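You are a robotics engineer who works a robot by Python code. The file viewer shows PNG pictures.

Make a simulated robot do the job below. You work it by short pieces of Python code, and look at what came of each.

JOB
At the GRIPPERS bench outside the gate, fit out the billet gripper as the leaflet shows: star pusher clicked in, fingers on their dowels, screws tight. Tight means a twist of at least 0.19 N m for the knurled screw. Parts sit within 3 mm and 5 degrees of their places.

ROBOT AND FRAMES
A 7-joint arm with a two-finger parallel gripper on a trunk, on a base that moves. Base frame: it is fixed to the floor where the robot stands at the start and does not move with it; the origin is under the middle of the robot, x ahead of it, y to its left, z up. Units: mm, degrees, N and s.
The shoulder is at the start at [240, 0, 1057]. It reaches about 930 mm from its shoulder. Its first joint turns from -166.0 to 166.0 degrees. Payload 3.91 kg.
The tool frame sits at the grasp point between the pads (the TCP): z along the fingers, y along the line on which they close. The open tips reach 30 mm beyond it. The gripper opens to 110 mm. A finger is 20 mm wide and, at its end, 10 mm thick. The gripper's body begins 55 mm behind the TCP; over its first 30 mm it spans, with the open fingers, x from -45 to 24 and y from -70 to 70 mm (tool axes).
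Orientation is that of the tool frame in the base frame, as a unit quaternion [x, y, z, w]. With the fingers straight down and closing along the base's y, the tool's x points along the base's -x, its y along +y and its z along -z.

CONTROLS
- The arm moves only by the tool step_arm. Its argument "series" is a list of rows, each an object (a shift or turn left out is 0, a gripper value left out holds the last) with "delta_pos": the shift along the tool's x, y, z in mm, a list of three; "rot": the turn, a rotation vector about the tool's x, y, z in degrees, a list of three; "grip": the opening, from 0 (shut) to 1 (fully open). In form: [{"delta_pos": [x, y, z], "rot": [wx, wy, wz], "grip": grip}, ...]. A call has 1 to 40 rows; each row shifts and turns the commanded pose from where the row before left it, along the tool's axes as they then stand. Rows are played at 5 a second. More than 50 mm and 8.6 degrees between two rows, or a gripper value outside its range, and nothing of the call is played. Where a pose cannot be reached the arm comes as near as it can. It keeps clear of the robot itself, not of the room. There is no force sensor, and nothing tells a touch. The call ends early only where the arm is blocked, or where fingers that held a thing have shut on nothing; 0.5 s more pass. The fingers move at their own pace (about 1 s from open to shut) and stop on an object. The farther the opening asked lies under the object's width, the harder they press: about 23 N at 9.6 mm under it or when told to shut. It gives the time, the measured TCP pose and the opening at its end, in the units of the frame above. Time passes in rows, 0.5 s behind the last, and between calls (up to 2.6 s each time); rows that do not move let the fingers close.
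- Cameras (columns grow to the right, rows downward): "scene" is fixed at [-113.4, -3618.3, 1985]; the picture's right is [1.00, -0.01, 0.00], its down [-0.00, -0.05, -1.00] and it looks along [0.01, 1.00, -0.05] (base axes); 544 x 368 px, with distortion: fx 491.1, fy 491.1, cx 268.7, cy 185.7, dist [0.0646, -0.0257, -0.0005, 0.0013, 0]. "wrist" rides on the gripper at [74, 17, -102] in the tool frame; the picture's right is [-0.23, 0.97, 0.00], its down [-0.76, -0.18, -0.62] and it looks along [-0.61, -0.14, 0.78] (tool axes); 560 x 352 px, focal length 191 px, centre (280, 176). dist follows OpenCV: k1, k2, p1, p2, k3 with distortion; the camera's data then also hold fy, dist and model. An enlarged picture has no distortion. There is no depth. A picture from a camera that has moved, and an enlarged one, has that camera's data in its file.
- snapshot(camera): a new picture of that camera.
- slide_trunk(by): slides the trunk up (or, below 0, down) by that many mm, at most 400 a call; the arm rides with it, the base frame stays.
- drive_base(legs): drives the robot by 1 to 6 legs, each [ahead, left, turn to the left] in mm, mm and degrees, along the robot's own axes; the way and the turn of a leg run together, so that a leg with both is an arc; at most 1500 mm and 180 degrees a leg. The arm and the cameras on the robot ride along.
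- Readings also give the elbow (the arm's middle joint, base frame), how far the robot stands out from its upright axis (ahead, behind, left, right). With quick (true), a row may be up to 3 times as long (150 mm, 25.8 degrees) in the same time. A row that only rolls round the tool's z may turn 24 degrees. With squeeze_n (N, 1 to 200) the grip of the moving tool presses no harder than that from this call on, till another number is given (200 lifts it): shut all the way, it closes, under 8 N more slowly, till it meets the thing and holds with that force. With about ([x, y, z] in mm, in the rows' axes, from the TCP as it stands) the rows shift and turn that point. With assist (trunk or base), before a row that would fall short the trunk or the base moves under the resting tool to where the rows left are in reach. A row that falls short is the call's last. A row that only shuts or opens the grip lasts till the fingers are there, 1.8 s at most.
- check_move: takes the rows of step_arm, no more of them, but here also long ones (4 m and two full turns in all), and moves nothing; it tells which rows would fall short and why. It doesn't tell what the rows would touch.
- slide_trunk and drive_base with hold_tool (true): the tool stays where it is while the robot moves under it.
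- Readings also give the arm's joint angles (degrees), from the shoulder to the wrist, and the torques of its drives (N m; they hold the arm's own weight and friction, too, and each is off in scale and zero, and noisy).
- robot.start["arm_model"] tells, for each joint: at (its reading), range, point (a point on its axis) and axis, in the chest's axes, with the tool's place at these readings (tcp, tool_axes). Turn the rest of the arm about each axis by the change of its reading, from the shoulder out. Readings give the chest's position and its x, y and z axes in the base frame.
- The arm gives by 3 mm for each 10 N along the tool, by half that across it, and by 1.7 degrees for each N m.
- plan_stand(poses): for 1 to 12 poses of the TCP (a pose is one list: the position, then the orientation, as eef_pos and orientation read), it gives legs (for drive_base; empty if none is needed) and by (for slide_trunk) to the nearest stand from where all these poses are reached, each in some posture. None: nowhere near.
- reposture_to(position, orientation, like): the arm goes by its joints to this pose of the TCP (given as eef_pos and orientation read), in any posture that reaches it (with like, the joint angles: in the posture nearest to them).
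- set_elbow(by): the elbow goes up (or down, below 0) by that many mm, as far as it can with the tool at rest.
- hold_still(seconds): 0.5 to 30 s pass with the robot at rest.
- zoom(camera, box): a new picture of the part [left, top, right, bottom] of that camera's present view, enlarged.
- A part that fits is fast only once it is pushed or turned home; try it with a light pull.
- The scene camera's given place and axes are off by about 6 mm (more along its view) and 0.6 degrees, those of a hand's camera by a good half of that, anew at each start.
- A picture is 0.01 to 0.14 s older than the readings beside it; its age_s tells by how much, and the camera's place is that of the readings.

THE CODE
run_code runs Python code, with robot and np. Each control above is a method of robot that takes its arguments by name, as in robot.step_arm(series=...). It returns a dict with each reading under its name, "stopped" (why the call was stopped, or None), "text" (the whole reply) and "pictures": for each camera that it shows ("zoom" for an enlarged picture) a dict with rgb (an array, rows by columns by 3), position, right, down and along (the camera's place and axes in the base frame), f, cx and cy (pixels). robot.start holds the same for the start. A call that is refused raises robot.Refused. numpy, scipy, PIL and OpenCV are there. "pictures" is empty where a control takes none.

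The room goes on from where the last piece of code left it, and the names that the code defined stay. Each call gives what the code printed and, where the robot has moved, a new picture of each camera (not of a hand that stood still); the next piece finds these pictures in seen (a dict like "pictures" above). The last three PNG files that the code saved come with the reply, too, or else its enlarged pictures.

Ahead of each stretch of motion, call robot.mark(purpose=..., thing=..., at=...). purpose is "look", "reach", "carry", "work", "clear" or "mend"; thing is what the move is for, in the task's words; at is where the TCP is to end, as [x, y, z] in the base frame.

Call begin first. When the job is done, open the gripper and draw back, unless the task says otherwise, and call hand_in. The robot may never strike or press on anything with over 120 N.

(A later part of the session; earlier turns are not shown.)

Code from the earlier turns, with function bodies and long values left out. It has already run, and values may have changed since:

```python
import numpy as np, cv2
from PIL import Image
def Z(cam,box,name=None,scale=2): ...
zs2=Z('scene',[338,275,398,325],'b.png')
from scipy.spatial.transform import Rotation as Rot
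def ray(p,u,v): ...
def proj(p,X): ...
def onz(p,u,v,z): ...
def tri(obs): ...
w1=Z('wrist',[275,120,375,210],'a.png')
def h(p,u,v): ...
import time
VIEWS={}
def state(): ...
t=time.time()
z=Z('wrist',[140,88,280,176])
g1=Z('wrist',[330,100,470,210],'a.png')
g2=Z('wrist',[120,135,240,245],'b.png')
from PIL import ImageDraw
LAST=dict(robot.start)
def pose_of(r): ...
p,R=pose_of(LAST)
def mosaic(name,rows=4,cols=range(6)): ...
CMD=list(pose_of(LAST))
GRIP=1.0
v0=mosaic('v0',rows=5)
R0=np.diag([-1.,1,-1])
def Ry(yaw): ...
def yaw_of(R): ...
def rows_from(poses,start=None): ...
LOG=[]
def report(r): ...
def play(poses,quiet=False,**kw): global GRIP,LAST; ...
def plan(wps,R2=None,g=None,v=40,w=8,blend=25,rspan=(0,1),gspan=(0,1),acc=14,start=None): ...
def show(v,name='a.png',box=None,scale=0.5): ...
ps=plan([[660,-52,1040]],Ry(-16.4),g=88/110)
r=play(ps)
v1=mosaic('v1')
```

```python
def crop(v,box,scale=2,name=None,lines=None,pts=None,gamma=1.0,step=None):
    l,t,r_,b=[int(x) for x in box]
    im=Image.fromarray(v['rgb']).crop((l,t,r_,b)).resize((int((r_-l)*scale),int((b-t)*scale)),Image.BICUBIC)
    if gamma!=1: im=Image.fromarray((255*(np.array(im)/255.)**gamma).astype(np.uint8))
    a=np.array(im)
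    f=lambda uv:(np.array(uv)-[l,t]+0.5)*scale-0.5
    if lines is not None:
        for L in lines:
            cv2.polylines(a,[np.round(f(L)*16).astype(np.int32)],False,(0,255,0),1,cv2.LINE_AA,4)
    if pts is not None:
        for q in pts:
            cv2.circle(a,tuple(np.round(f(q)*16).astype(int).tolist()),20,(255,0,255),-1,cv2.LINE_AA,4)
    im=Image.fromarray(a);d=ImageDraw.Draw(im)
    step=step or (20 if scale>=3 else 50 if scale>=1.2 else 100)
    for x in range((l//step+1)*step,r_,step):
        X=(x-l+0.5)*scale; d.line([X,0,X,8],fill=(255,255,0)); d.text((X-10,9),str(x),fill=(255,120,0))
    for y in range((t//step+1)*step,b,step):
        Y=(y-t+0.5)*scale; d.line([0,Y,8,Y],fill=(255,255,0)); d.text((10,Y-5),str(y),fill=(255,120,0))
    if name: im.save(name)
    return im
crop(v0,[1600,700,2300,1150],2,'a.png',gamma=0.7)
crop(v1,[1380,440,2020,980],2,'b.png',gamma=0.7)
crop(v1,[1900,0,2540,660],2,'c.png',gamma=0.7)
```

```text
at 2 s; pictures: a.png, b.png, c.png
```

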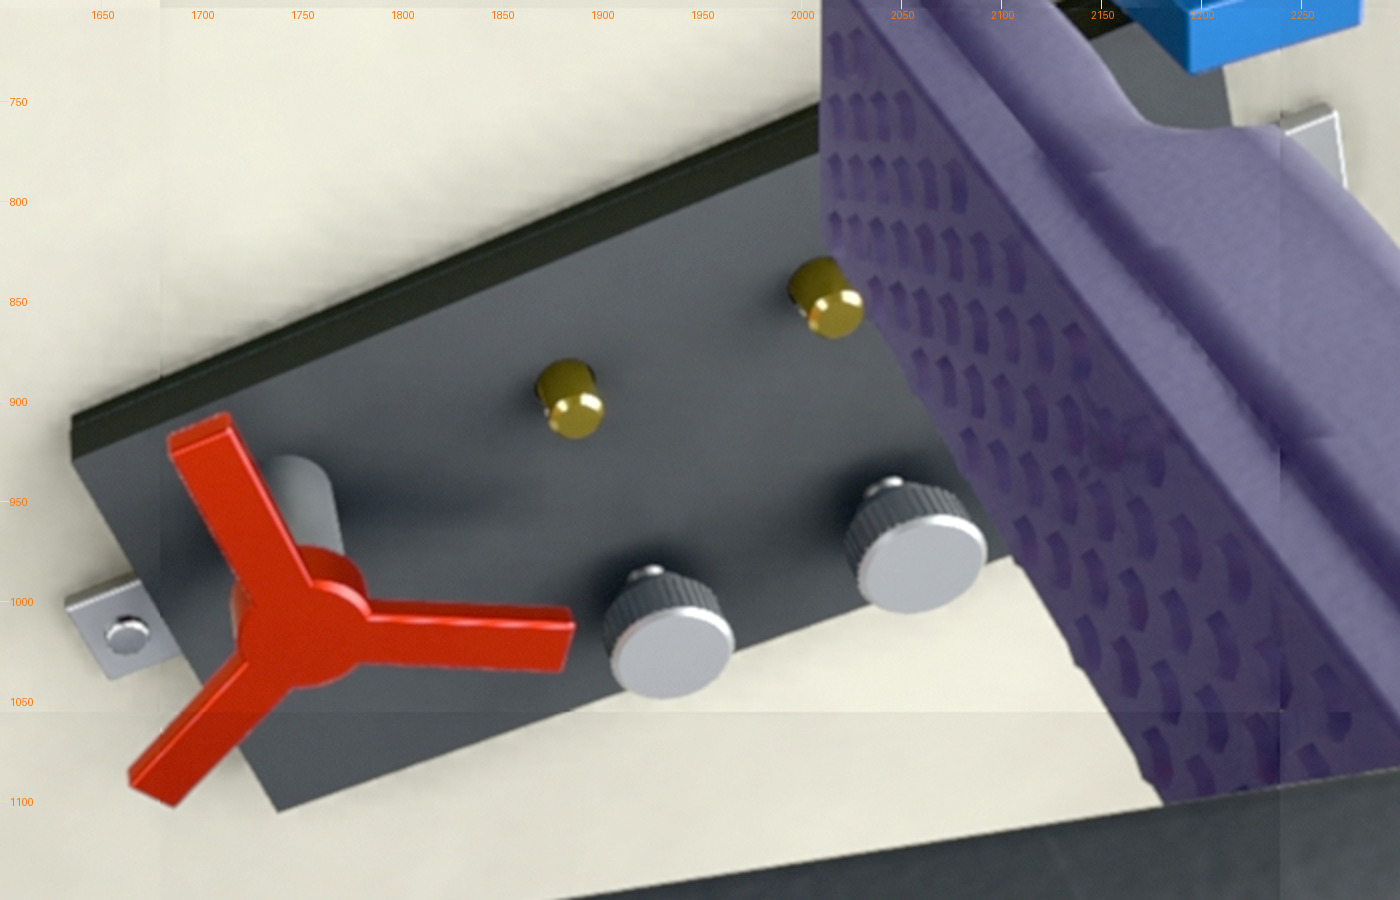

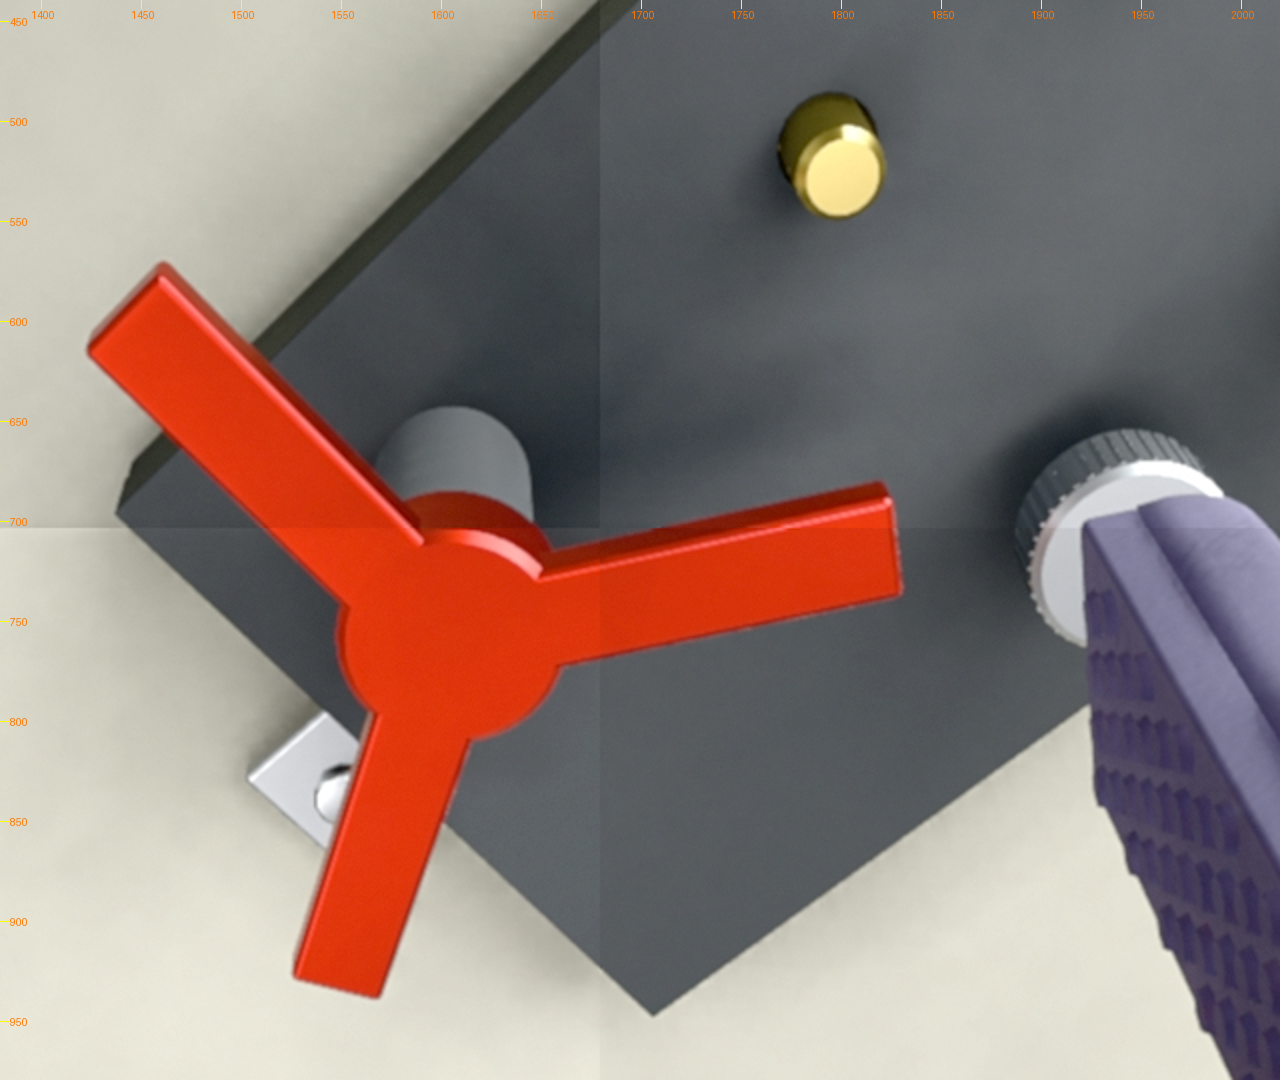

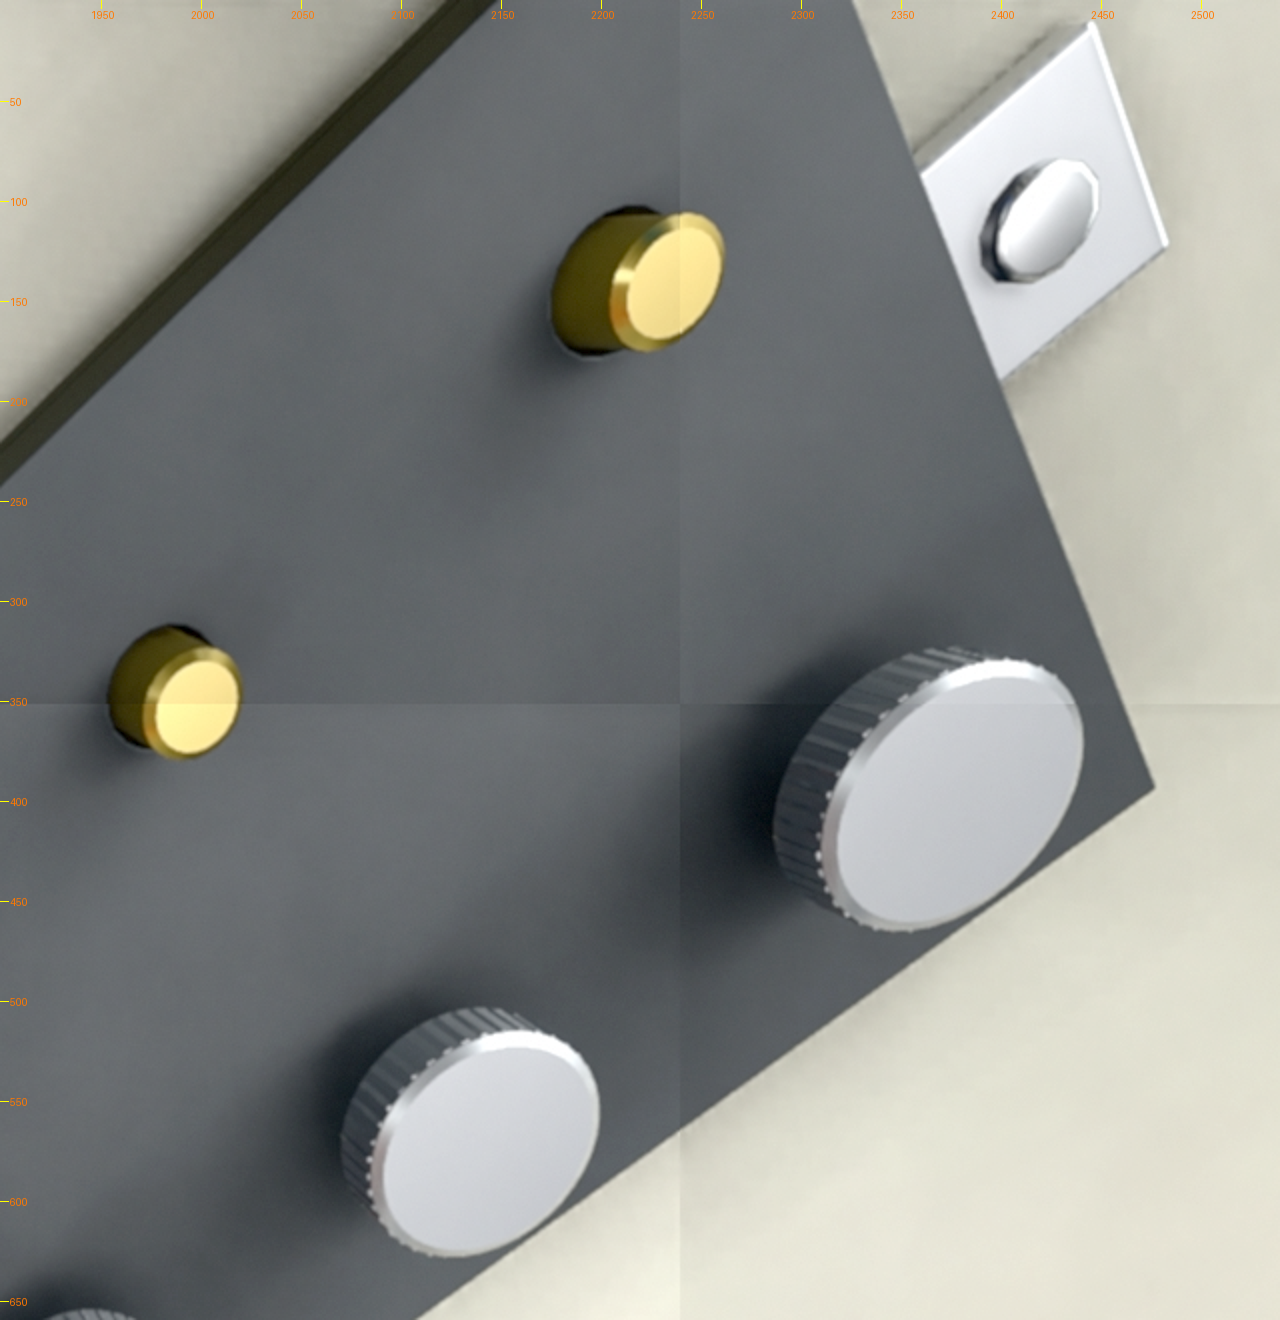

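```python
def sheet(ims,name,cols=2):
    w=max(i.width for i in ims);hh=max(i.height for i in ims);rows=(len(ims)+cols-1)//cols
    S=Image.new('RGB',(w*cols,hh*rows))
    for k,i in enumerate(ims): S.paste(i,((k%cols)*w,(k//cols)*hh))
    S.save(name)
sheet([crop(v0,[1100,820,1300,1020],3),crop(v0,[1950,650,2150,850],3),crop(v1,[1170,800,1370,1000],3),crop(v1,[1870,670,2070,870],3)],'a.png')
crop(v1,[2350,800,2950,1250],2,'b.png')
crop(v0,[2600,1000,3200,1760],1.5,'c.png')
```

```text
at 2 s; pictures: a.png, b.png, c.png
```

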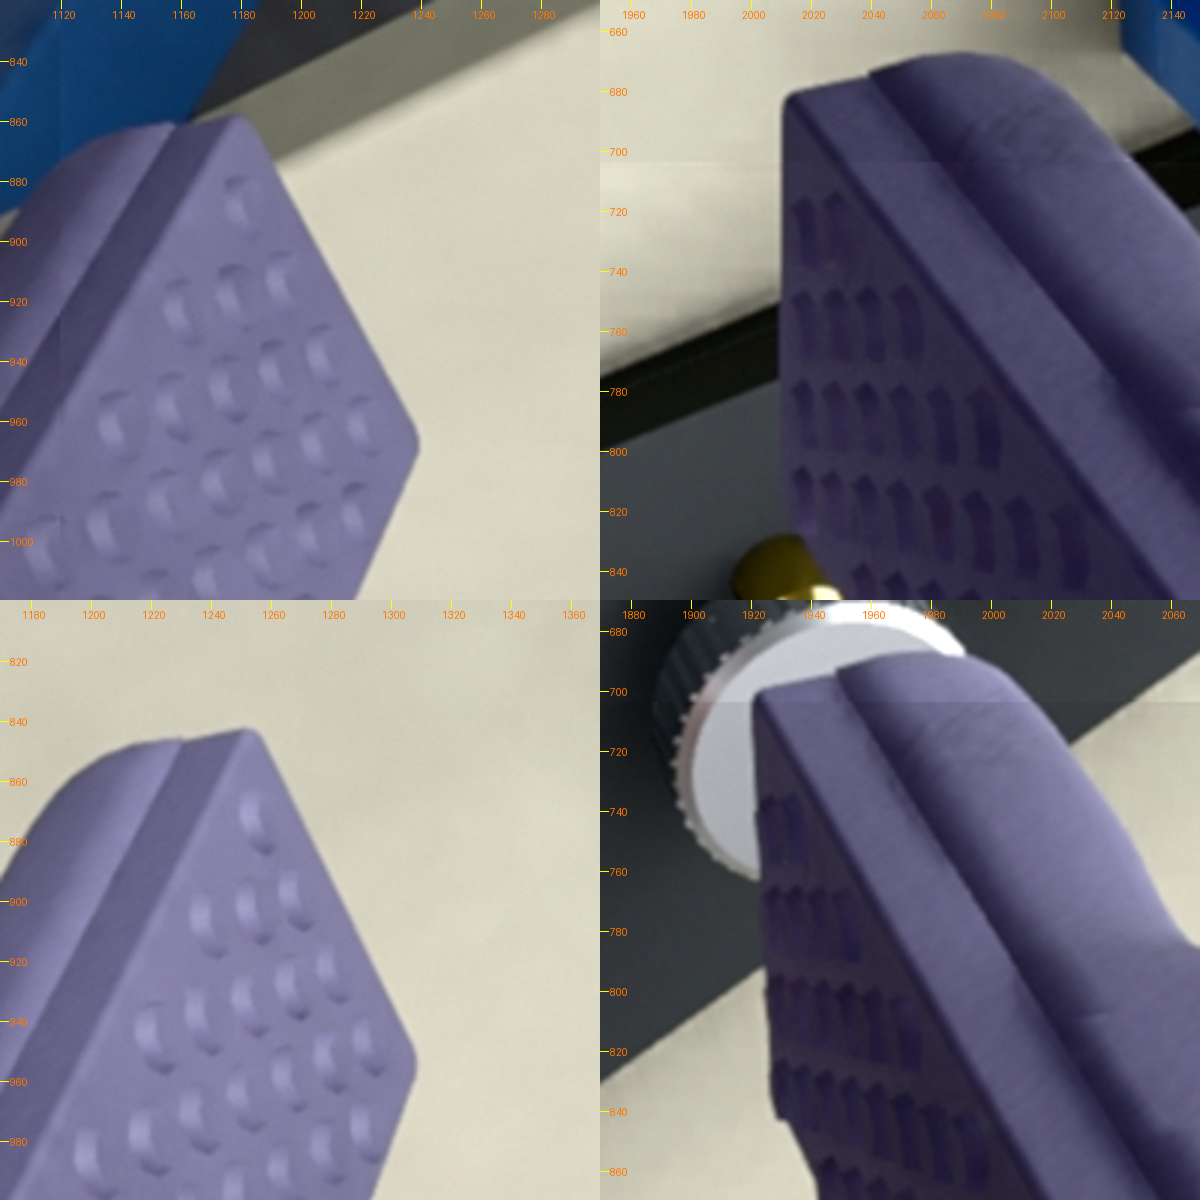

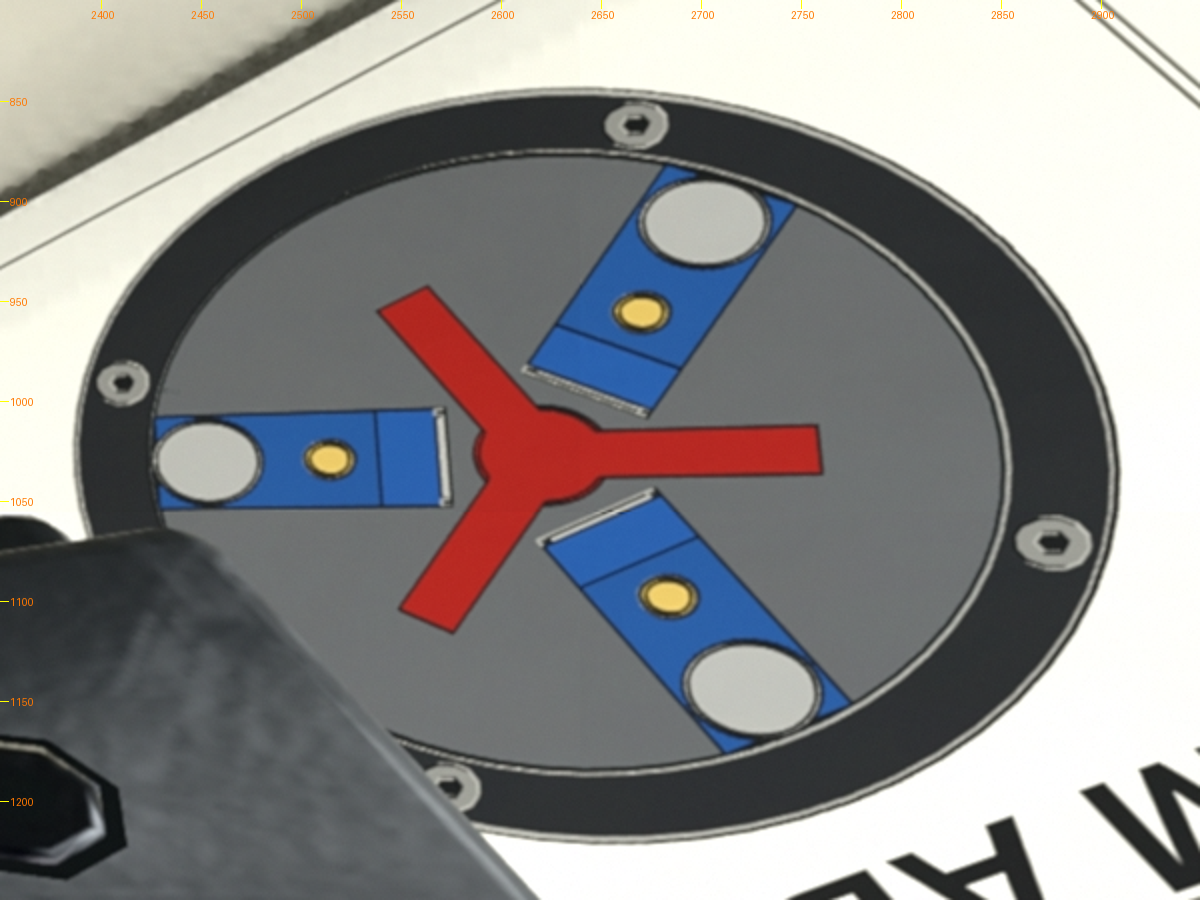

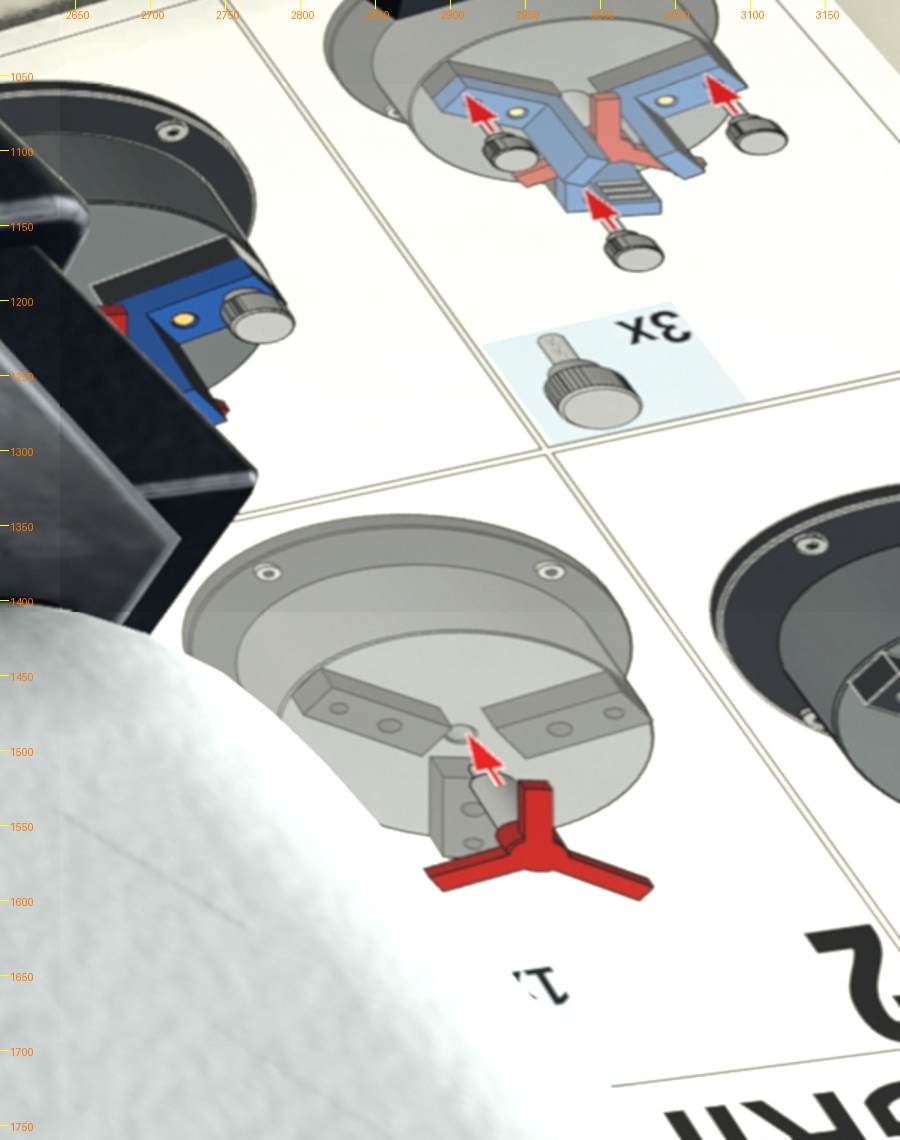

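```python
from scipy.optimize import least_squares
OBS={}  # name -> {view:(u,v)}
def add(view,box0,scale,off=(0,0),**kw):
    for k,(x,y) in kw.items():
        OBS.setdefault(k,{})[view]=np.array([(x-off[0]+0.5)/scale-0.5+box0[0],(y-off[1]+0.5)/scale-0.5+box0[1]])
add('v0',(1600,700),2,tc1=(72,461),tc2=(278,812),tc3=(1012,555),d1=(577,418),d2=(836,317),s2=(922,566),s1=(672,655),tab1=(65,605),sa2a=(576,625),sa2b=(563,673),sa3a=(174,808),sa3b=(128,782),sa1a=(170,455),sa1b=(230,428))
OBS['tc3'].pop('v0')
add('v1',(1380,440),2,tc1=(115,514),tc2=(653,1017),d1=(842,176),tab1=(247,778),sa2a=(892,499),sa2b=(902,594),sa3a=(379,998),sa3b=(293,977),sa1a=(87,353),sa1b=(161,277))
add('v1',(1900,0),2,d2=(196,706),d3=(674,282),s2=(490,1150),s3=(959,798),tc3=(1156,787),tab2=(1168,244))
TIP=[]  # view, sx, sy, uv
def tip(view,sx,sy,box0,xy,off,scale=3):
    TIP.append((view,sx,sy,np.array([(xy[0]-off[0]+0.5)/scale-0.5+box0[0],(xy[1]-off[1]+0.5)/scale-0.5+box0[1]])))
tip('v0',1,-1,(1100,820),(248,113),(0,0));tip('v0',-1,-1,(1100,820),(423,443),(0,0))
tip('v0',1,1,(1950,650),(783,94),(600,0));tip('v0',-1,1,(1950,650),(779,505),(600,0))
tip('v1',1,-1,(1170,800),(257,725),(0,600));tip('v1',-1,-1,(1170,800),(420,1062),(0,600))
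tip('v1',1,1,(1870,670),(751,691),(600,600));tip('v1',-1,1,(1870,670),(773,1100),(600,600))
def orth(M):
    U,_,Vt=np.linalg.svd(M);return U@Vt
def givenRC(v): g=v['given'];return orth(np.array([g['right'],g['down'],g['along']]).T)
def handeye0():
    Rs=[v['R'].T@givenRC(v) for v in VIEWS.values()]
    Rc=orth(np.mean(Rs,0))
    ts=[(givenRC(v)@Rc.T).T@(v['given']['position']-v['p']) for v in VIEWS.values()]
    return np.mean(ts,0),Rc,np.array(ts),np.array([Rot.from_matrix(x@Rc.T).as_rotvec(degrees=True) for x in Rs])
print(handeye0())
for k,o in OBS.items():
    if len(o)>1: print(k,*tri([(VIEWS[n],*uv) for n,uv in o.items()]))
SAMEZ=[['tc1','tc2','tc3','tc4'],['d1','d2','d3'],['s1','s2','s3'],['tab1','tab2'],['sa1a','sa1b','sa2a','sa2b','sa3a','sa3b']]
def BA(sp=0.15,sr=0.04,tipw=1.5,verbose=True,tipprior=0.3):
    global CAL,PTS
    t0,Rc0,_,_=handeye0()
    names=[k for k,o in OBS.items() if len(o)>1]
    vs=sorted({n for k in names for n in OBS[k]})
    X0=np.array([tri([(VIEWS[n],*uv) for n,uv in OBS[k].items()])[0] for k in names])
    oi=np.array([i for i,k in enumerate(names) for n in OBS[k]]);ov=np.array([vs.index(n) for k in names for n in OBS[k]]);ouv=np.array([uv for k in names for uv in OBS[k].values()])
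    Rv=np.array([givenRC(VIEWS[n])@Rc0.T for n in vs]);Pv=np.array([VIEWS[n]['p'] for n in vs])
    c=np.array([v0['cx'],v0['cy']]);f0=v0['f'];nv=len(vs)
    def fun(x,parts=False):
        t=t0+x[:3];Rc=Rot.from_rotvec(x[3:6],degrees=True).as_matrix()@Rc0;f=f0*(1+x[6]/100);tp=x[7:11]
        e=x[11:11+6*nv].reshape(-1,6);X=x[11+6*nv:].reshape(-1,3)
        R=Rot.from_rotvec(e[:,3:],degrees=True).as_matrix()@Rv;P=Pv+e[:,:3]
        T=np.einsum('nji,nj->ni',R[ov],X[oi]-P[ov]);C=(T-t)@Rc
        r1=c+f*C[:,:2]/C[:,2:]-ouv
        T=np.array([[sx*(10+tp[0])+tp[3],sy*(VIEWS[n]['grip']/2+tp[1]),30+tp[2]] for n,sx,sy,_ in TIP]);C=(T-t)@Rc
        r2=c+f*C[:,:2]/C[:,2:]-np.array([q[3] for q in TIP])
        r3=[]
        for g in SAMEZ:
            zz=np.array([X[names.index(k),2] for k in g if k in names])
            if len(zz)>1: r3+=list((zz-zz.mean())/0.15)
        if parts: return t,Rc,f,tp,e,X,r1,r2
        return np.r_[r1.ravel()/0.7,r2.ravel()/tipw,r3,x[:3]/3,x[3:6]/0.4,x[6]/0.1,tp/tipprior,(e[:,:3]/sp).ravel(),(e[:,3:]/sr).ravel()]
    s=least_squares(fun,np.r_[np.zeros(11+6*nv),X0.ravel()],loss='soft_l1',f_scale=2)
    t,Rc,f,tp,e,X,r1,r2=fun(s.x,True)
    sd=np.sqrt(np.diag(np.linalg.inv(s.jac.T@s.jac)))
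    CAL=dict(t=t,Rc=Rc,Rc0=Rc0,f=f,e=dict(zip(vs,e)),tp=tp);PTS=dict(zip(names,X))
    print('t',t,'dx',s.x[:11],'\nsd',sd[:11],'rms',np.sqrt((r1**2).mean()),'cost',s.cost)
    if verbose:
        print('tipres',r2.ravel())
        for n,ee in zip(vs,e): print(n,ee)
        for i,k in enumerate(names): print(k,X[i],'sd',sd[11+6*nv+3*i:][:3],'res',np.abs(r1[oi==i]).max(1))
    for v in VIEWS.values(): applycal(v)
F0=v0['f']
def applycal(v):
    e=CAL['e'].get(v['name'],np.zeros(6))
    R=Rot.from_rotvec(e[3:],degrees=True).as_matrix()@givenRC(v)@CAL['Rc0'].T;p=v['p']+e[:3]
    v['Rt'],v['pt']=R,p
    v['position']=p+R@CAL['t'];M=R@CAL['Rc'];v['right'],v['down'],v['along']=M.T
BA()
```

```text
(array([  75.35,   17.74, -101.  ]), array([[-0.23, -0.76, -0.61],
       [ 0.97, -0.18, -0.14],
       [ 0.  , -0.62,  0.78]]), array([[  75.56,   18.4 , -100.05],
       [  75.14,   17.07, -101.95]]), array([[ 0.04, -0.03, -0.09],
       [-0.04,  0.03,  0.09]]))
tc1 [ 670.5 -106.2  869.8] [0.4 0.4]
tc2 [775.8 -80.4 870.4] [0.4 0.4]
d1 [674.7  -8.5 881.1] [0.3 0.3]
d2 [663.1  40.  880.6] [0.1 0.1]
s2 [718.9  54.1 889.6] [0.1 0.1]
tab1 [ 717.8 -117.4  855.1] [0.5 0.5]
sa2a [696.6 -17.2 915.5] [0.5 0.5]
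sa2b [706.7 -20.5 916.8] [0.4 0.4]
sa3a [725.8 -98.1 915.6] [0.2 0.2]
sa3b [ 718.3 -106.   914.3] [0.5 0.5]
sa1a [641.9 -83.6 915.4] [0.1 0.1]
sa1b [639.3 -72.7 914.6] [0.4 0.4]
t [  71.35   18.47 -100.06] dx [-4.    0.74  0.94  0.1   0.33 -0.03  0.   -0.32  0.27 -0.01  0.02] 
sd [0.61 0.36 0.85 0.13 0.11 0.08 0.1  0.1  0.29 0.3  0.3 ] rms 0.3842876252858819 cost 11.187375407573256
tipres [-1.24 -0.81  0.23  0.36 -0.05  0.41  1.22  0.67  0.36 -0.56  0.98  0.52 -0.61  0.66 -0.78 -1.4 ]
v0 [-0.01  0.01 -0.02  0.    0.01  0.01]
v1 [ 0.01 -0.01  0.02 -0.   -0.   -0.  ]
tc1 [ 673.37 -106.53  866.85] sd [0.63 0.58 1.31] res [0.05 0.03]
tc2 [778.97 -80.58 866.85] sd [0.89 0.6  1.32] res [0.14 0.09]
d1 [677.37  -8.56 878.44] sd [0.64 0.5  1.33] res [0.21 0.11]
d2 [665.56  40.01 878.44] sd [0.64 0.57 1.33] res [0.51 0.24]
s2 [721.23  54.07 887.38] sd [0.99 0.71 1.84] res [0.34 0.16]
tab1 [ 720.82 -117.8   851.78] sd [0.82 0.67 1.53] res [0.12 0.09]
sa2a [699.74 -17.32 912.55] sd [0.61 0.45 1.1 ] res [0.99 0.42]
sa2b [710.49 -20.48 912.58] sd [0.62 0.46 1.1 ] res [0.96 0.54]
sa3a [729.02 -98.2  912.54] sd [0.65 0.53 1.09] res [0.48 0.35]
sa3b [ 720.87 -105.92  912.5 ] sd [0.64 0.54 1.09] res [0.97 0.42]
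sa1a [644.87 -83.72 912.56] sd [0.54 0.46 1.09] res [0.84 0.44]
sa1b [642.17 -72.75 912.52] sd [0.54 0.44 1.09] res [0.51 0.21]
at 2 s; pictures: none, as the robot has not moved
```

```python
print({k:(v['position'],v['right'].tolist(),v['age_s']) for k,v in LAST['pictures'].items()})
print(seen['wrist']['position'],seen['wrist']['right'].tolist()); print(v1['given']['position'],v1['given']['right'].tolist())
r2=robot.hold_still(seconds=0.5); report(r2)
z=robot.snapshot(camera='wrist')['pictures']['wrist'];print(z['position'],z['right'].tolist())
```

```text
{}
[ 592.6  -14.2 1140.4] [0.4906, 0.8714, -0.001]
[ 592.6  -14.2 1140.4] [0.4906, 0.8714, -0.001]
t 2.3 stop None pos [ 660.   -51.6 1038.4] err [ 0.   0.4 -1.6] rot err [-0.02 -0.11  0.3 ] yaw -16.1 w 88.0
  q [-51.9, 104.8, 70.9, 111.7, 69.0, 101.4, 131.7] tau [-0.39, 20.81, -8.86, -3.19, 0.01, 0.0, -0.02] elbow [477.9, 251.6, 1159.8] chest [140.4, 0.1, 1057.9]
[ 591.2  -14.7 1139.6] [0.4882, 0.8727, -0.0002]
at 2 s; pictures: scene, wrist
```

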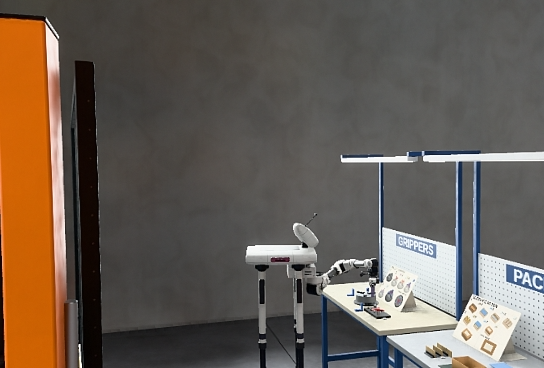

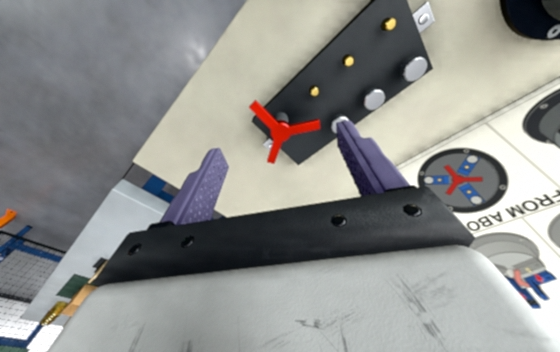

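```python
LAST=r2
v1b=mosaic('v1b')
print(v1b['given'], r2['orientation'])
def shift(a,b,c,s=48):
    A=cv2.cvtColor(a['rgb'][c[1]-s:c[1]+s,c[0]-s:c[0]+s],cv2.COLOR_RGB2GRAY).astype(np.float32);B=cv2.cvtColor(b['rgb'][c[1]-s:c[1]+s,c[0]-s:c[0]+s],cv2.COLOR_RGB2GRAY).astype(np.float32)
    W=np.eye(2,3,dtype=np.float32);cc,W=cv2.findTransformECC(A,B,W,cv2.MOTION_TRANSLATION);return W[:,2]
for c in [(1800,525),(1990,290),(2470,410),(1560,930),(1255,850),(770,920)]: print(c,shift(v1,v1b,c))
```

```text
{'position': array([ 591.2,  -14.7, 1139.6]), 'right': array([ 0.49,  0.87, -0.  ]), 'down': array([ 0.68, -0.38,  0.62]), 'along': array([ 0.54, -0.3 , -0.78])} [0.14, 0.99, 0.0, 0.001]
(1800, 525) [-1.17 -1.52]
(1990, 290) [-0.86 -1.6 ]
(2470, 410) [-1.36 -0.99]
(1560, 930) [-1.44 -1.48]
(1255, 850) [0.01 0.01]
(770, 920) [-3.24 -2.09]
at 2 s; pictures: 128_zoom.png, 129_zoom.png, 130_zoom.png
```

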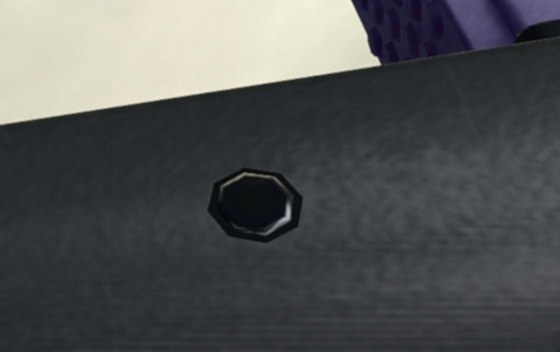

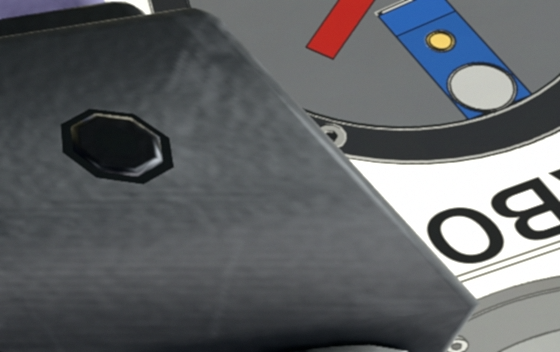

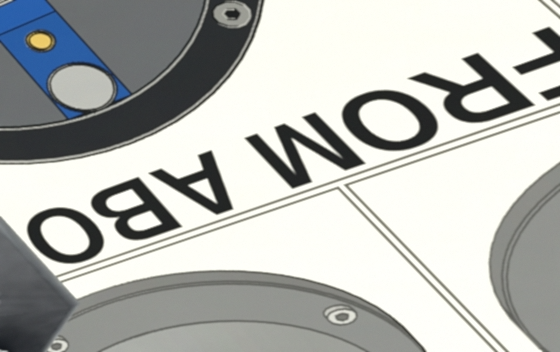

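```python
src=r'''
import numpy as np, cv2
from scipy.spatial.transform import Rotation as Rot
from scipy.ndimage import map_coordinates, gaussian_filter1d
def par(name,val,sd=None):
    P[name]=float(val)
    if sd: PRI[name]=(float(val),sd)
    else: PRI.pop(name,None)
def rv(a,b,c): return cv2.Rodrigues(np.radians(np.array([a,b,c],float)))[0]
def inst(name,typ,x,y,z,a=0,sd=(5,5,5,3),tilt=None,frame='w'):
    INST[name]=(typ,frame)
    for k,val,s in zip('xyza',(x,y,z,a),sd): par(name+'.'+k,val,s)
    par(name+'.rx',0,tilt);par(name+'.ry',0,tilt)
def toolpose(n):
    v=VIEWS[n];return np.array([P[n+'.x'],P[n+'.y'],P[n+'.z']]),rv(P[n+'.rx'],P[n+'.ry'],P[n+'.rz'])@v['R']
def campose(n):
    p,R=toolpose(n);return p+R@np.array([P['cam.x'],P['cam.y'],P['cam.z']]),R@rv(P['cam.rx'],P['cam.ry'],P['cam.rz'])@RC0
def instpose(name,n=None):
    o=np.array([P[name+'.'+k] for k in 'xyz']);R=rv(P[name+'.rx'],P[name+'.ry'],0)@rv(0,0,P[name+'.a'])
    fr=INST[name][1]
    if fr=='h':
        p,Rt=toolpose(n);H=Rt@R0;return p+H@o,H@R
    if fr!='w':
        p,H=instpose(fr,n);return p+H@o,H@R
    return o,R
def line(a,b,n=None,m=0.08):
    a,b=np.array(a,float),np.array(b,float);t=np.linspace(m,1-m,n or 12)[:,None];return a+(b-a)*t
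def circ(x,y,z,r,n=24):
    t=np.arange(n)*2*np.pi/n;return np.stack([x+r*np.cos(t),y+r*np.sin(t),z+0*t],1)
def sil(c,r,z0,z1,n=8,x=0,y=0):
    d=np.hypot(c[0]-x,c[1]-y);a=np.arctan2(c[1]-y,c[0]-x);b=np.arccos(min(r/d,1))
    return [line([x+r*np.cos(a+s*b),y+r*np.sin(a+s*b),z0],[x+r*np.cos(a+s*b),y+r*np.sin(a+s*b),z1],n) for s in(1,-1)]
def rect(x0,x1,y0,y1,z,nx=12,ny=8):
    return [line([x0,y0,z],[x1,y0,z],nx),line([x0,y1,z],[x1,y1,z],nx),line([x0,y0,z],[x0,y1,z],ny),line([x1,y0,z],[x1,y1,z],ny)]
def rz(L,a):
    R=rv(0,0,a);return [l@R.T for l in L]
def curves(name,n):
    o,R=instpose(name,n);c,M=campose(n)
    L=SHAPE[INST[name][0]](R.T@(c-o),VIEWS[n])[0]
    return L,o,R,c,M
def uvof(X,c,M):
    C=(X-c)@M;return CXY+F0*(1+P['cam.f']/100)*C[:,:2]/np.maximum(C[:,2:],1)
def hit(sol,A,c):
    """segment from points A to camera c passes through solid?"""
    if sol[0]=='box':
        _,lo,hi,a=sol;R=rv(0,0,a);A=A@R;c=c@R;D=c-A;D[np.abs(D)<1e-9]=1e-9
        t0=(np.array(lo)-A)/D;t1=(np.array(hi)-A)/D
        a0=np.maximum(np.minimum(t0,t1).max(1),0);a1=np.minimum(np.maximum(t0,t1).min(1),1)
    else:
        _,x,y,r,z0,z1=sol;D=c-A;B=A[:,:2]-[x,y]
        qa=(D[:,:2]**2).sum(1)+1e-9;qb=(B*D[:,:2]).sum(1);qc=(B**2).sum(1)-r*r;ds=qb*qb-qa*qc;s=np.sqrt(np.maximum(ds,0))
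        t0=(z0-A[:,2])/D[:,2];t1=(z1-A[:,2])/D[:,2]
        a0=np.maximum(np.maximum((-qb-s)/qa,np.minimum(t0,t1)),0);a1=np.minimum(np.minimum((-qb+s)/qa,np.maximum(t0,t1)),1)
    return (a1-a0)*np.linalg.norm(D,axis=1)
def grow(s,m):
    if s[0]=='box': return ('box',np.array(s[1])-m,np.array(s[2])+m,s[3])
    return ('cyl',s[1],s[2],s[3]+m,s[4]-m,s[5]+m)
def visible(X,n,own):
    c,M=campose(n);vis=np.ones(len(X),bool)
    for name in VIEWS[n]['inst']+VIEWS[n].get('occ',[]):
        o,R=instpose(name,n);cl=R.T@(c-o);A=(X-o)@R
        for s in SHAPE[INST[name][0]](cl,VIEWS[n])[1]:
            vis&=hit(grow(s,-0.15 if name==own else 0.8),A,cl)<0.01
    uv=uvof(X,c,M);H=VIEWS[n]['rgb'].shape[0]
    vis&=((X-c)@M)[:,2]>20
    vis&=(uv[:,0]>12)&(uv[:,0]<3188)&(uv[:,1]>12)&(uv[:,1]<H-12)
    vis&=~((uv[:,1]>1290-(uv[:,0]-800)*0.15)&(uv[:,0]>480)&(uv[:,0]<2560+(uv[:,1]-1040)*0.8))
    return vis
def measure(n,name,W=5,thr=2.5):
    L,o,R,c,M=curves(name,n);img=VIEWS[n]['rgb']
    X=np.vstack(L)@R.T+o;uv=uvof(X,c,M);T=[];k=0;cid=[]
    for i,l in enumerate(L):
        u=uv[k:k+len(l)];k+=len(l);closed=len(l)>=12 and np.linalg.norm(l[0]-l[-1])<1.5*np.linalg.norm(l[0]-l[1])
        T.append(np.roll(u,-1,0)-np.roll(u,1,0) if closed else np.gradient(u,axis=0));cid+=[i]*len(l)
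    T=np.vstack(T);T/=np.linalg.norm(T,axis=1)[:,None]+1e-9;N=np.stack([T[:,1],-T[:,0]],1);cid=np.array(cid)
    vis=visible(X,n,name)&~np.isin(cid,SKIP.get((n,name),[]));idx=np.where(vis)[0]
    if len(idx)==0: MEAS.pop((n,name),None);return
    s=np.arange(-W-2,W+2.01,0.5);tt=np.arange(-2,2.1,1)
    G=uv[idx,None,None,:]+N[idx,None,None,:]*s[None,:,None,None]+T[idx,None,None,:]*tt[None,None,:,None]
    mx=G[...,0].reshape(len(idx),-1).astype(np.float32);my=G[...,1].reshape(len(idx),-1).astype(np.float32)
    pr=cv2.remap(img,mx,my,cv2.INTER_LINEAR).astype(float).reshape(len(idx),len(s),len(tt),3).mean(2)
    g=np.linalg.norm(gaussian_filter1d(pr,1.2,axis=1,order=1),axis=2)*2/np.sqrt(3)
    pk=(g[:,1:-1]>=g[:,:-2])&(g[:,1:-1]>g[:,2:])&(np.abs(s[1:-1])<=W)
    sc=np.where(pk,g[:,1:-1]*np.exp(-0.5*(s[1:-1]/(0.7*W))**2),0);j=sc.argmax(1)+1;ar=np.arange(len(idx))
    a,b,cc=g[ar,j-1],g[ar,j],g[ar,j+1];d=s[j]+0.25*(a-cc)/(a-2*b+cc-1e-9)
    m=uv[idx]+N[idx]*d[:,None]
    ok=(sc.max(1)>0)&(b>thr)
    seam=((np.abs(m[:,:1]-np.array([559.5,1119.5,1679.5,2239.5,2639.5])).min(1)<2.5)|(np.abs(m[:,1:]-np.array([351.5,703.5,1055.5])).min(1)<2.5))&(b<15)
    ok&=~seam
    MEAS[(n,name)]=(idx[ok],m[ok],N[idx][ok],cid[idx][ok])
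def resid(n,name):
    idx,m,N,_=MEAS[(n,name)];L,o,R,c,M=curves(name,n)
    return ((uvof(np.vstack(L)[idx]@R.T+o,c,M)-m)*N).sum(1)
def poseres(n):
    v=VIEWS[n];p,R=toolpose(n)
    tg=np.array([P['giv.x'],P['giv.y'],P['giv.z']]);Rg=R@rv(P['giv.rx'],P['giv.ry'],P['giv.rz'])@RC0
    return np.r_[(p-v['p'])/SP,(p+R@tg-v['given']['position'])/SP,np.array([P[n+'.rx'],P[n+'.ry'],P[n+'.rz']])/SR,np.degrees(cv2.Rodrigues(Rg@givenRC(v).T)[0].ravel())/SR]
def addview(n,insts,occ=()):
    v=VIEWS[n];v['inst']=list(insts)+['pads'];v['occ']=list(occ)
    pm=0.5*(v['p']+v['given']['position']-v['R']@np.array([P['giv.x'],P['giv.y'],P['giv.z']]))
    for k,val in zip('xyz',pm): par(n+'.'+k,val,100)
    for k in('rx','ry','rz'): par(n+'.'+k,0,10)
def deps(n,name):
    d={n,'cam',name,INST[name][0].upper()};fr=INST[name][1]
    if fr not in 'wh': d.add(fr)
    return d
def solve(views,free=None,iters=3,sig=1.2,cs=0.8,only=None):
    blocks=[(lambda n=n,k=k:resid(n,k),deps(n,k),True) for n in views for k in VIEWS[n]['inst'] if (n,k) in MEAS and len(MEAS[(n,k)][0]) and (only is None or k in only)]
    blocks+=[(lambda n=n:poseres(n),{n,'giv'},False) for n in views]
    blocks+=[(f,d,False) for f,d in EXTRA]
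    used=set().union(*[b[1] for b in blocks])
    names=[k for k in PRI if k.split('.')[0] in used and (free is None or k in free or k.split('.')[0] in free)]
    for it in range(iters):
        H=np.diag([1/PRI[k][1]**2 for k in names]);g=np.array([(P[k]-PRI[k][0])/PRI[k][1]**2 for k in names])
        for f,d,rob in blocks:
            ii=[i for i,k in enumerate(names) if k.split('.')[0] in d]
            if not ii: continue
            r=f();J=np.zeros((len(r),len(ii)))
            for j,i in enumerate(ii):
                P[names[i]]+=1e-3;J[:,j]=(f()-r)/1e-3;P[names[i]]-=1e-3
            w=1/(1+(r/cs)**2)/sig**2 if rob else np.ones(len(r))
            H[np.ix_(ii,ii)]+=J.T@(J*w[:,None]);g[ii]+=J.T@(w*r)
        dx=-np.linalg.solve(H,g)
        for k,d in zip(names,dx): P[k]+=d
    SD.update(zip(names,np.sqrt(np.diag(np.linalg.inv(H)))))
    for n in views: sync(n)
def sync(n):
    v=VIEWS[n];c,M=campose(n);v['position']=c;v['right'],v['down'],v['along']=M.T;v['f']=F0*(1+P['cam.f']/100)
def fit(views,free=None,Ws=(8,4,2.5),only=None):
    for W in Ws:
        for n in views:
            for k in VIEWS[n]['inst']:
                if only is None or k in only: measure(n,k,W)
        solve(views,free,cs=max(0.7,W/4),only=only)
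def pp(*groups):
    for g in groups: print(g,' '.join('%s=%.2f(%.2f)'%(k.split('.')[1],P[k],SD.get(k,0)) for k in P if k.split('.')[0]==g and k in PRI))
def stats(views):
    for n in views: print(n,' '.join('%s:%d/%.2f'%(k,len(resid(n,k)),np.median(np.abs(resid(n,k)))) for k in VIEWS[n]['inst'] if (n,k) in MEAS and len(MEAS[(n,k)][0])),'| pose res',(poseres(n)*np.r_[[SP]*6,[SR]*6]).round(2))
def overlay(n,box,scale=2,name=None,gamma=0.7,dots=True):
    lines=[];pts=[]
    for k in VIEWS[n]['inst']:
        L,o,R,c,M=curves(k,n)
        for l in L:
            X=l@R.T+o;vis=visible(X,n,k);uv=uvof(X,c,M)
            for i in range(len(l)-1):
                if vis[i] and vis[i+1]: lines.append(uv[i:i+2])
        if dots and (n,k) in MEAS: pts+=list(MEAS[(n,k)][1])
    return crop(VIEWS[n],box,scale,name,lines,pts,gamma)
'''
open('fitlib.txt','w').write(src)
P={};PRI={};INST={};MEAS={};SD={};SKIP={};EXTRA=[];SHAPE={}
exec(src)
tg,RC0,_,_=handeye0();CXY=np.array([v0['cx'],v0['cy']]);SP=0.7;SR=0.08
for k,a,b in zip('xyz',tg,[71.4,18.5,-100.1]): par('giv.'+k,a,3);par('cam.'+k,b,3)
for k,b in zip(('rx','ry','rz'),(0.1,0.33,0)): par('giv.'+k,0,1);par('cam.'+k,0,0.4);P['cam.'+k]=b
par('cam.f',0,0.03)
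def s_pads(c,v):
    g=v['grip']/2+P['PADS.g'];w=P['PADS.w'];z=-P['PADS.l'];L=[];S=[]
    for s in(1,-1):
        if v['grip']>45 and not v.get('holding'):
            L+=[line([-w,s*g,z],[w,s*g,z],10,0.15),line([w,s*g,z],[w,s*g,z+45],12),line([-w,s*g,z],[-w,s*(g+3),z],3,0.3)]
        for (t,z0,z1) in((10,z,z+20),(17,z+19,60)):
            S.append(('box',[-w,min(s*g,s*(g+t)),z0],[w,max(s*g,s*(g+t)),z1],0))
    if not L: L=[line([0,0,300],[1,0,300],3)]
    return L,S
def s_tray(c,v):
    a,b,t=P['TRAY.a'],P['TRAY.b'],P['TRAY.t']
    return rect(-a,a,-b,b,0,24,40)+rect(-a,a,-b,b,-t,12,20),[('box',[-a,-b,-t],[a,b,0],0)]
def s_dowel(c,v):  # origin at top
    r=P['DOWEL.r'];l=P['DOWEL.l']
    return [circ(0,0,0,P['DOWEL.rt']),circ(0,0,-l+P['DOWEL.c'],r)]+sil(c,r,-l+1,-1,12),[('cyl',0,0,r,-l+1,-1),('cyl',0,0,r-1,-l,0)]
def s_screw(c,v):
    r=P['SCREW.r'];hh=P['SCREW.h']
    return [circ(0,0,0,P['SCREW.rt'],36),circ(0,0,-hh,r,36)]+sil(c,r,-hh,-1.5,5),[('cyl',0,0,r,-hh,-1.2),('cyl',0,0,3,-32,0)]
def s_star(c,v):
    l,w,t,rh,rs,hs=[P['STAR.'+k] for k in('l','w','t','rh','rs','hs')];L=[];S=[]
    for a in(0,120,240):
        L+=rz([line([14,s*w,z],[l,s*w,z],10) for s in(1,-1) for z in(-0.3,-t)]+[line([l,-w,z],[l,w,z],5,0.2) for z in(-0.3,-t)],a)
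        S.append(('box',[0,-w,-t],[l,w,-0.3],a))
    L+=[circ(0,0,-P['STAR.hh'],rh,36),circ(0,0,-hs,rs,30)]+sil(c,rs,-hs,-13,10)
    return L,S+[('cyl',0,0,rh,-P['STAR.hh'],-1),('cyl',0,0,rs,-hs,-1)]
SHAPE.update(pads=s_pads,tray=s_tray,dowel=s_dowel,screw=s_screw,star=s_star)
par('PADS.g',0.2,0.3);par('PADS.w',9.8,0.3);par('PADS.l',30,0.2)
par('TRAY.a',54.5,2);par('TRAY.b',113,6);par('TRAY.t',17,3)
par('DOWEL.r',5,0.3);par('DOWEL.rt',4,0.3);par('DOWEL.l',24);par('DOWEL.c',1)
par('SCREW.r',12.2,1);par('SCREW.rt',10.8,1);par('SCREW.h',12,2)
for k,val in dict(l=50,w=6,t=6,rh=13,rs=10,hs=45.5,hh=12).items(): par('STAR.'+k,val,1.5)
inst('pads','pads',0,0,0,0,sd=(None,)*4,frame='h')
tc3=onz(v1,*OBS['tc3']['v1'],866.85);print(tc3,np.linalg.norm(tc3-PTS['tc2']))
cen=(tc3+PTS['tc1'])/2;P['TRAY.b']=np.linalg.norm(tc3-PTS['tc2'])/2
inst('tray','tray',*cen,13.75)
inst('star0','star',691.2,-66.4,912.6,73.7)
for k,vn,z in(('d1','v1',878.4),('d2','v1',878.4),('d3','v1',878.4),('s1','v0',887.4),('s2','v1',887.4),('s3','v1',887.4)):
    inst(k,'dowel' if k[0]=='d' else 'screw',*onz(VIEWS[vn],*OBS[k][vn],z),sd=(5,5,5,None))
ONTRAY=['tray','star0','d1','d2','d3','s1','s2','s3']
for n in('v0','v1','v1b'):
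    addview(n,ONTRAY)
    for k,val in zip('xyz',VIEWS[n]['p']): P[n+'.'+k]=val
t=time.time();VS=['v0','v1','v1b'];fit(VS,free=VS,Ws=(8,));fit(VS,Ws=(6,3,2));print(time.time()-t)
pp('cam','giv','PADS','TRAY','DOWEL','SCREW','STAR',*ONTRAY);stats(VS)
overlay('v0',[1600,700,2300,1150],2,'a.png');overlay('v1',[1380,440,2020,980],2,'b.png');overlay('v1',[1900,0,2540,660],2,'c.png')
```

```text
[727.55 131.66 866.85] 218.38272532100163
1.056171178817749
cam x=72.42(0.27) y=18.62(0.19) z=-100.74(0.42) rx=0.06(0.05) ry=0.04(0.08) rz=0.04(0.05) f=0.00(0.03)
giv x=75.54(0.56) y=17.19(0.56) z=-101.23(0.56) rx=-0.02(0.06) ry=0.00(0.06) rz=-0.01(0.06)
PADS g=0.68(0.13) w=9.67(0.04) l=30.03(0.20)
TRAY a=54.89(0.17) b=109.91(0.33) t=16.89(0.22)
DOWEL r=5.01(0.04) rt=4.05(0.03)
SCREW r=12.01(0.06) rt=11.18(0.05) h=11.72(0.13)
STAR l=49.85(0.16) w=5.81(0.03) t=4.98(0.14) rh=13.01(0.18) rs=10.08(0.08) hs=45.23(0.34) hh=11.15(0.47)
tray x=701.46(0.66) y=12.63(0.49) z=866.82(0.97) a=13.69(0.07)
star0 x=691.76(0.60) y=-66.67(0.44) z=913.09(0.87) a=73.66(0.08)
d1 x=677.59(0.61) y=-8.60(0.45) z=880.83(1.02)
d2 x=665.81(0.59) y=39.93(0.50) z=880.58(1.04)
d3 x=654.05(0.69) y=88.49(0.90) z=880.34(1.98)
s1 x=732.69(0.75) y=4.74(0.48) z=890.59(1.03)
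s2 x=720.57(0.72) y=53.40(0.54) z=891.12(1.03)
s3 x=708.86(0.77) y=102.19(0.73) z=890.75(1.25)
v0 tray:82/0.11 star0:140/0.45 d1:38/0.48 d2:21/0.58 s1:62/0.59 s2:56/0.57 pads:48/0.16 | pose res [-0.41  0.23 -0.9  -0.3  -0.86  0.33 -0.06  0.01  0.03  0.01  0.04 -0.07]
v1 tray:122/0.06 star0:133/0.15 d1:38/0.16 d2:36/0.19 d3:36/0.20 s1:38/0.32 s2:63/0.43 s3:60/0.49 pads:49/0.11 | pose res [ 0.11 -0.05  0.29 -0.29  0.17 -0.47 -0.01  0.01 -0.01 -0.02 -0.01  0.07]
v1b tray:120/0.05 star0:134/0.14 d1:37/0.16 d2:35/0.16 d3:36/0.16 s1:40/0.27 s2:63/0.42 s3:62/0.56 pads:49/0.12 | pose res [ 0.06 -0.02  0.28  0.82  0.58  0.14  0.02 -0.03 -0.04  0.01 -0.03  0.  ]
at 2 s; pictures: a.png, b.png, c.png
```

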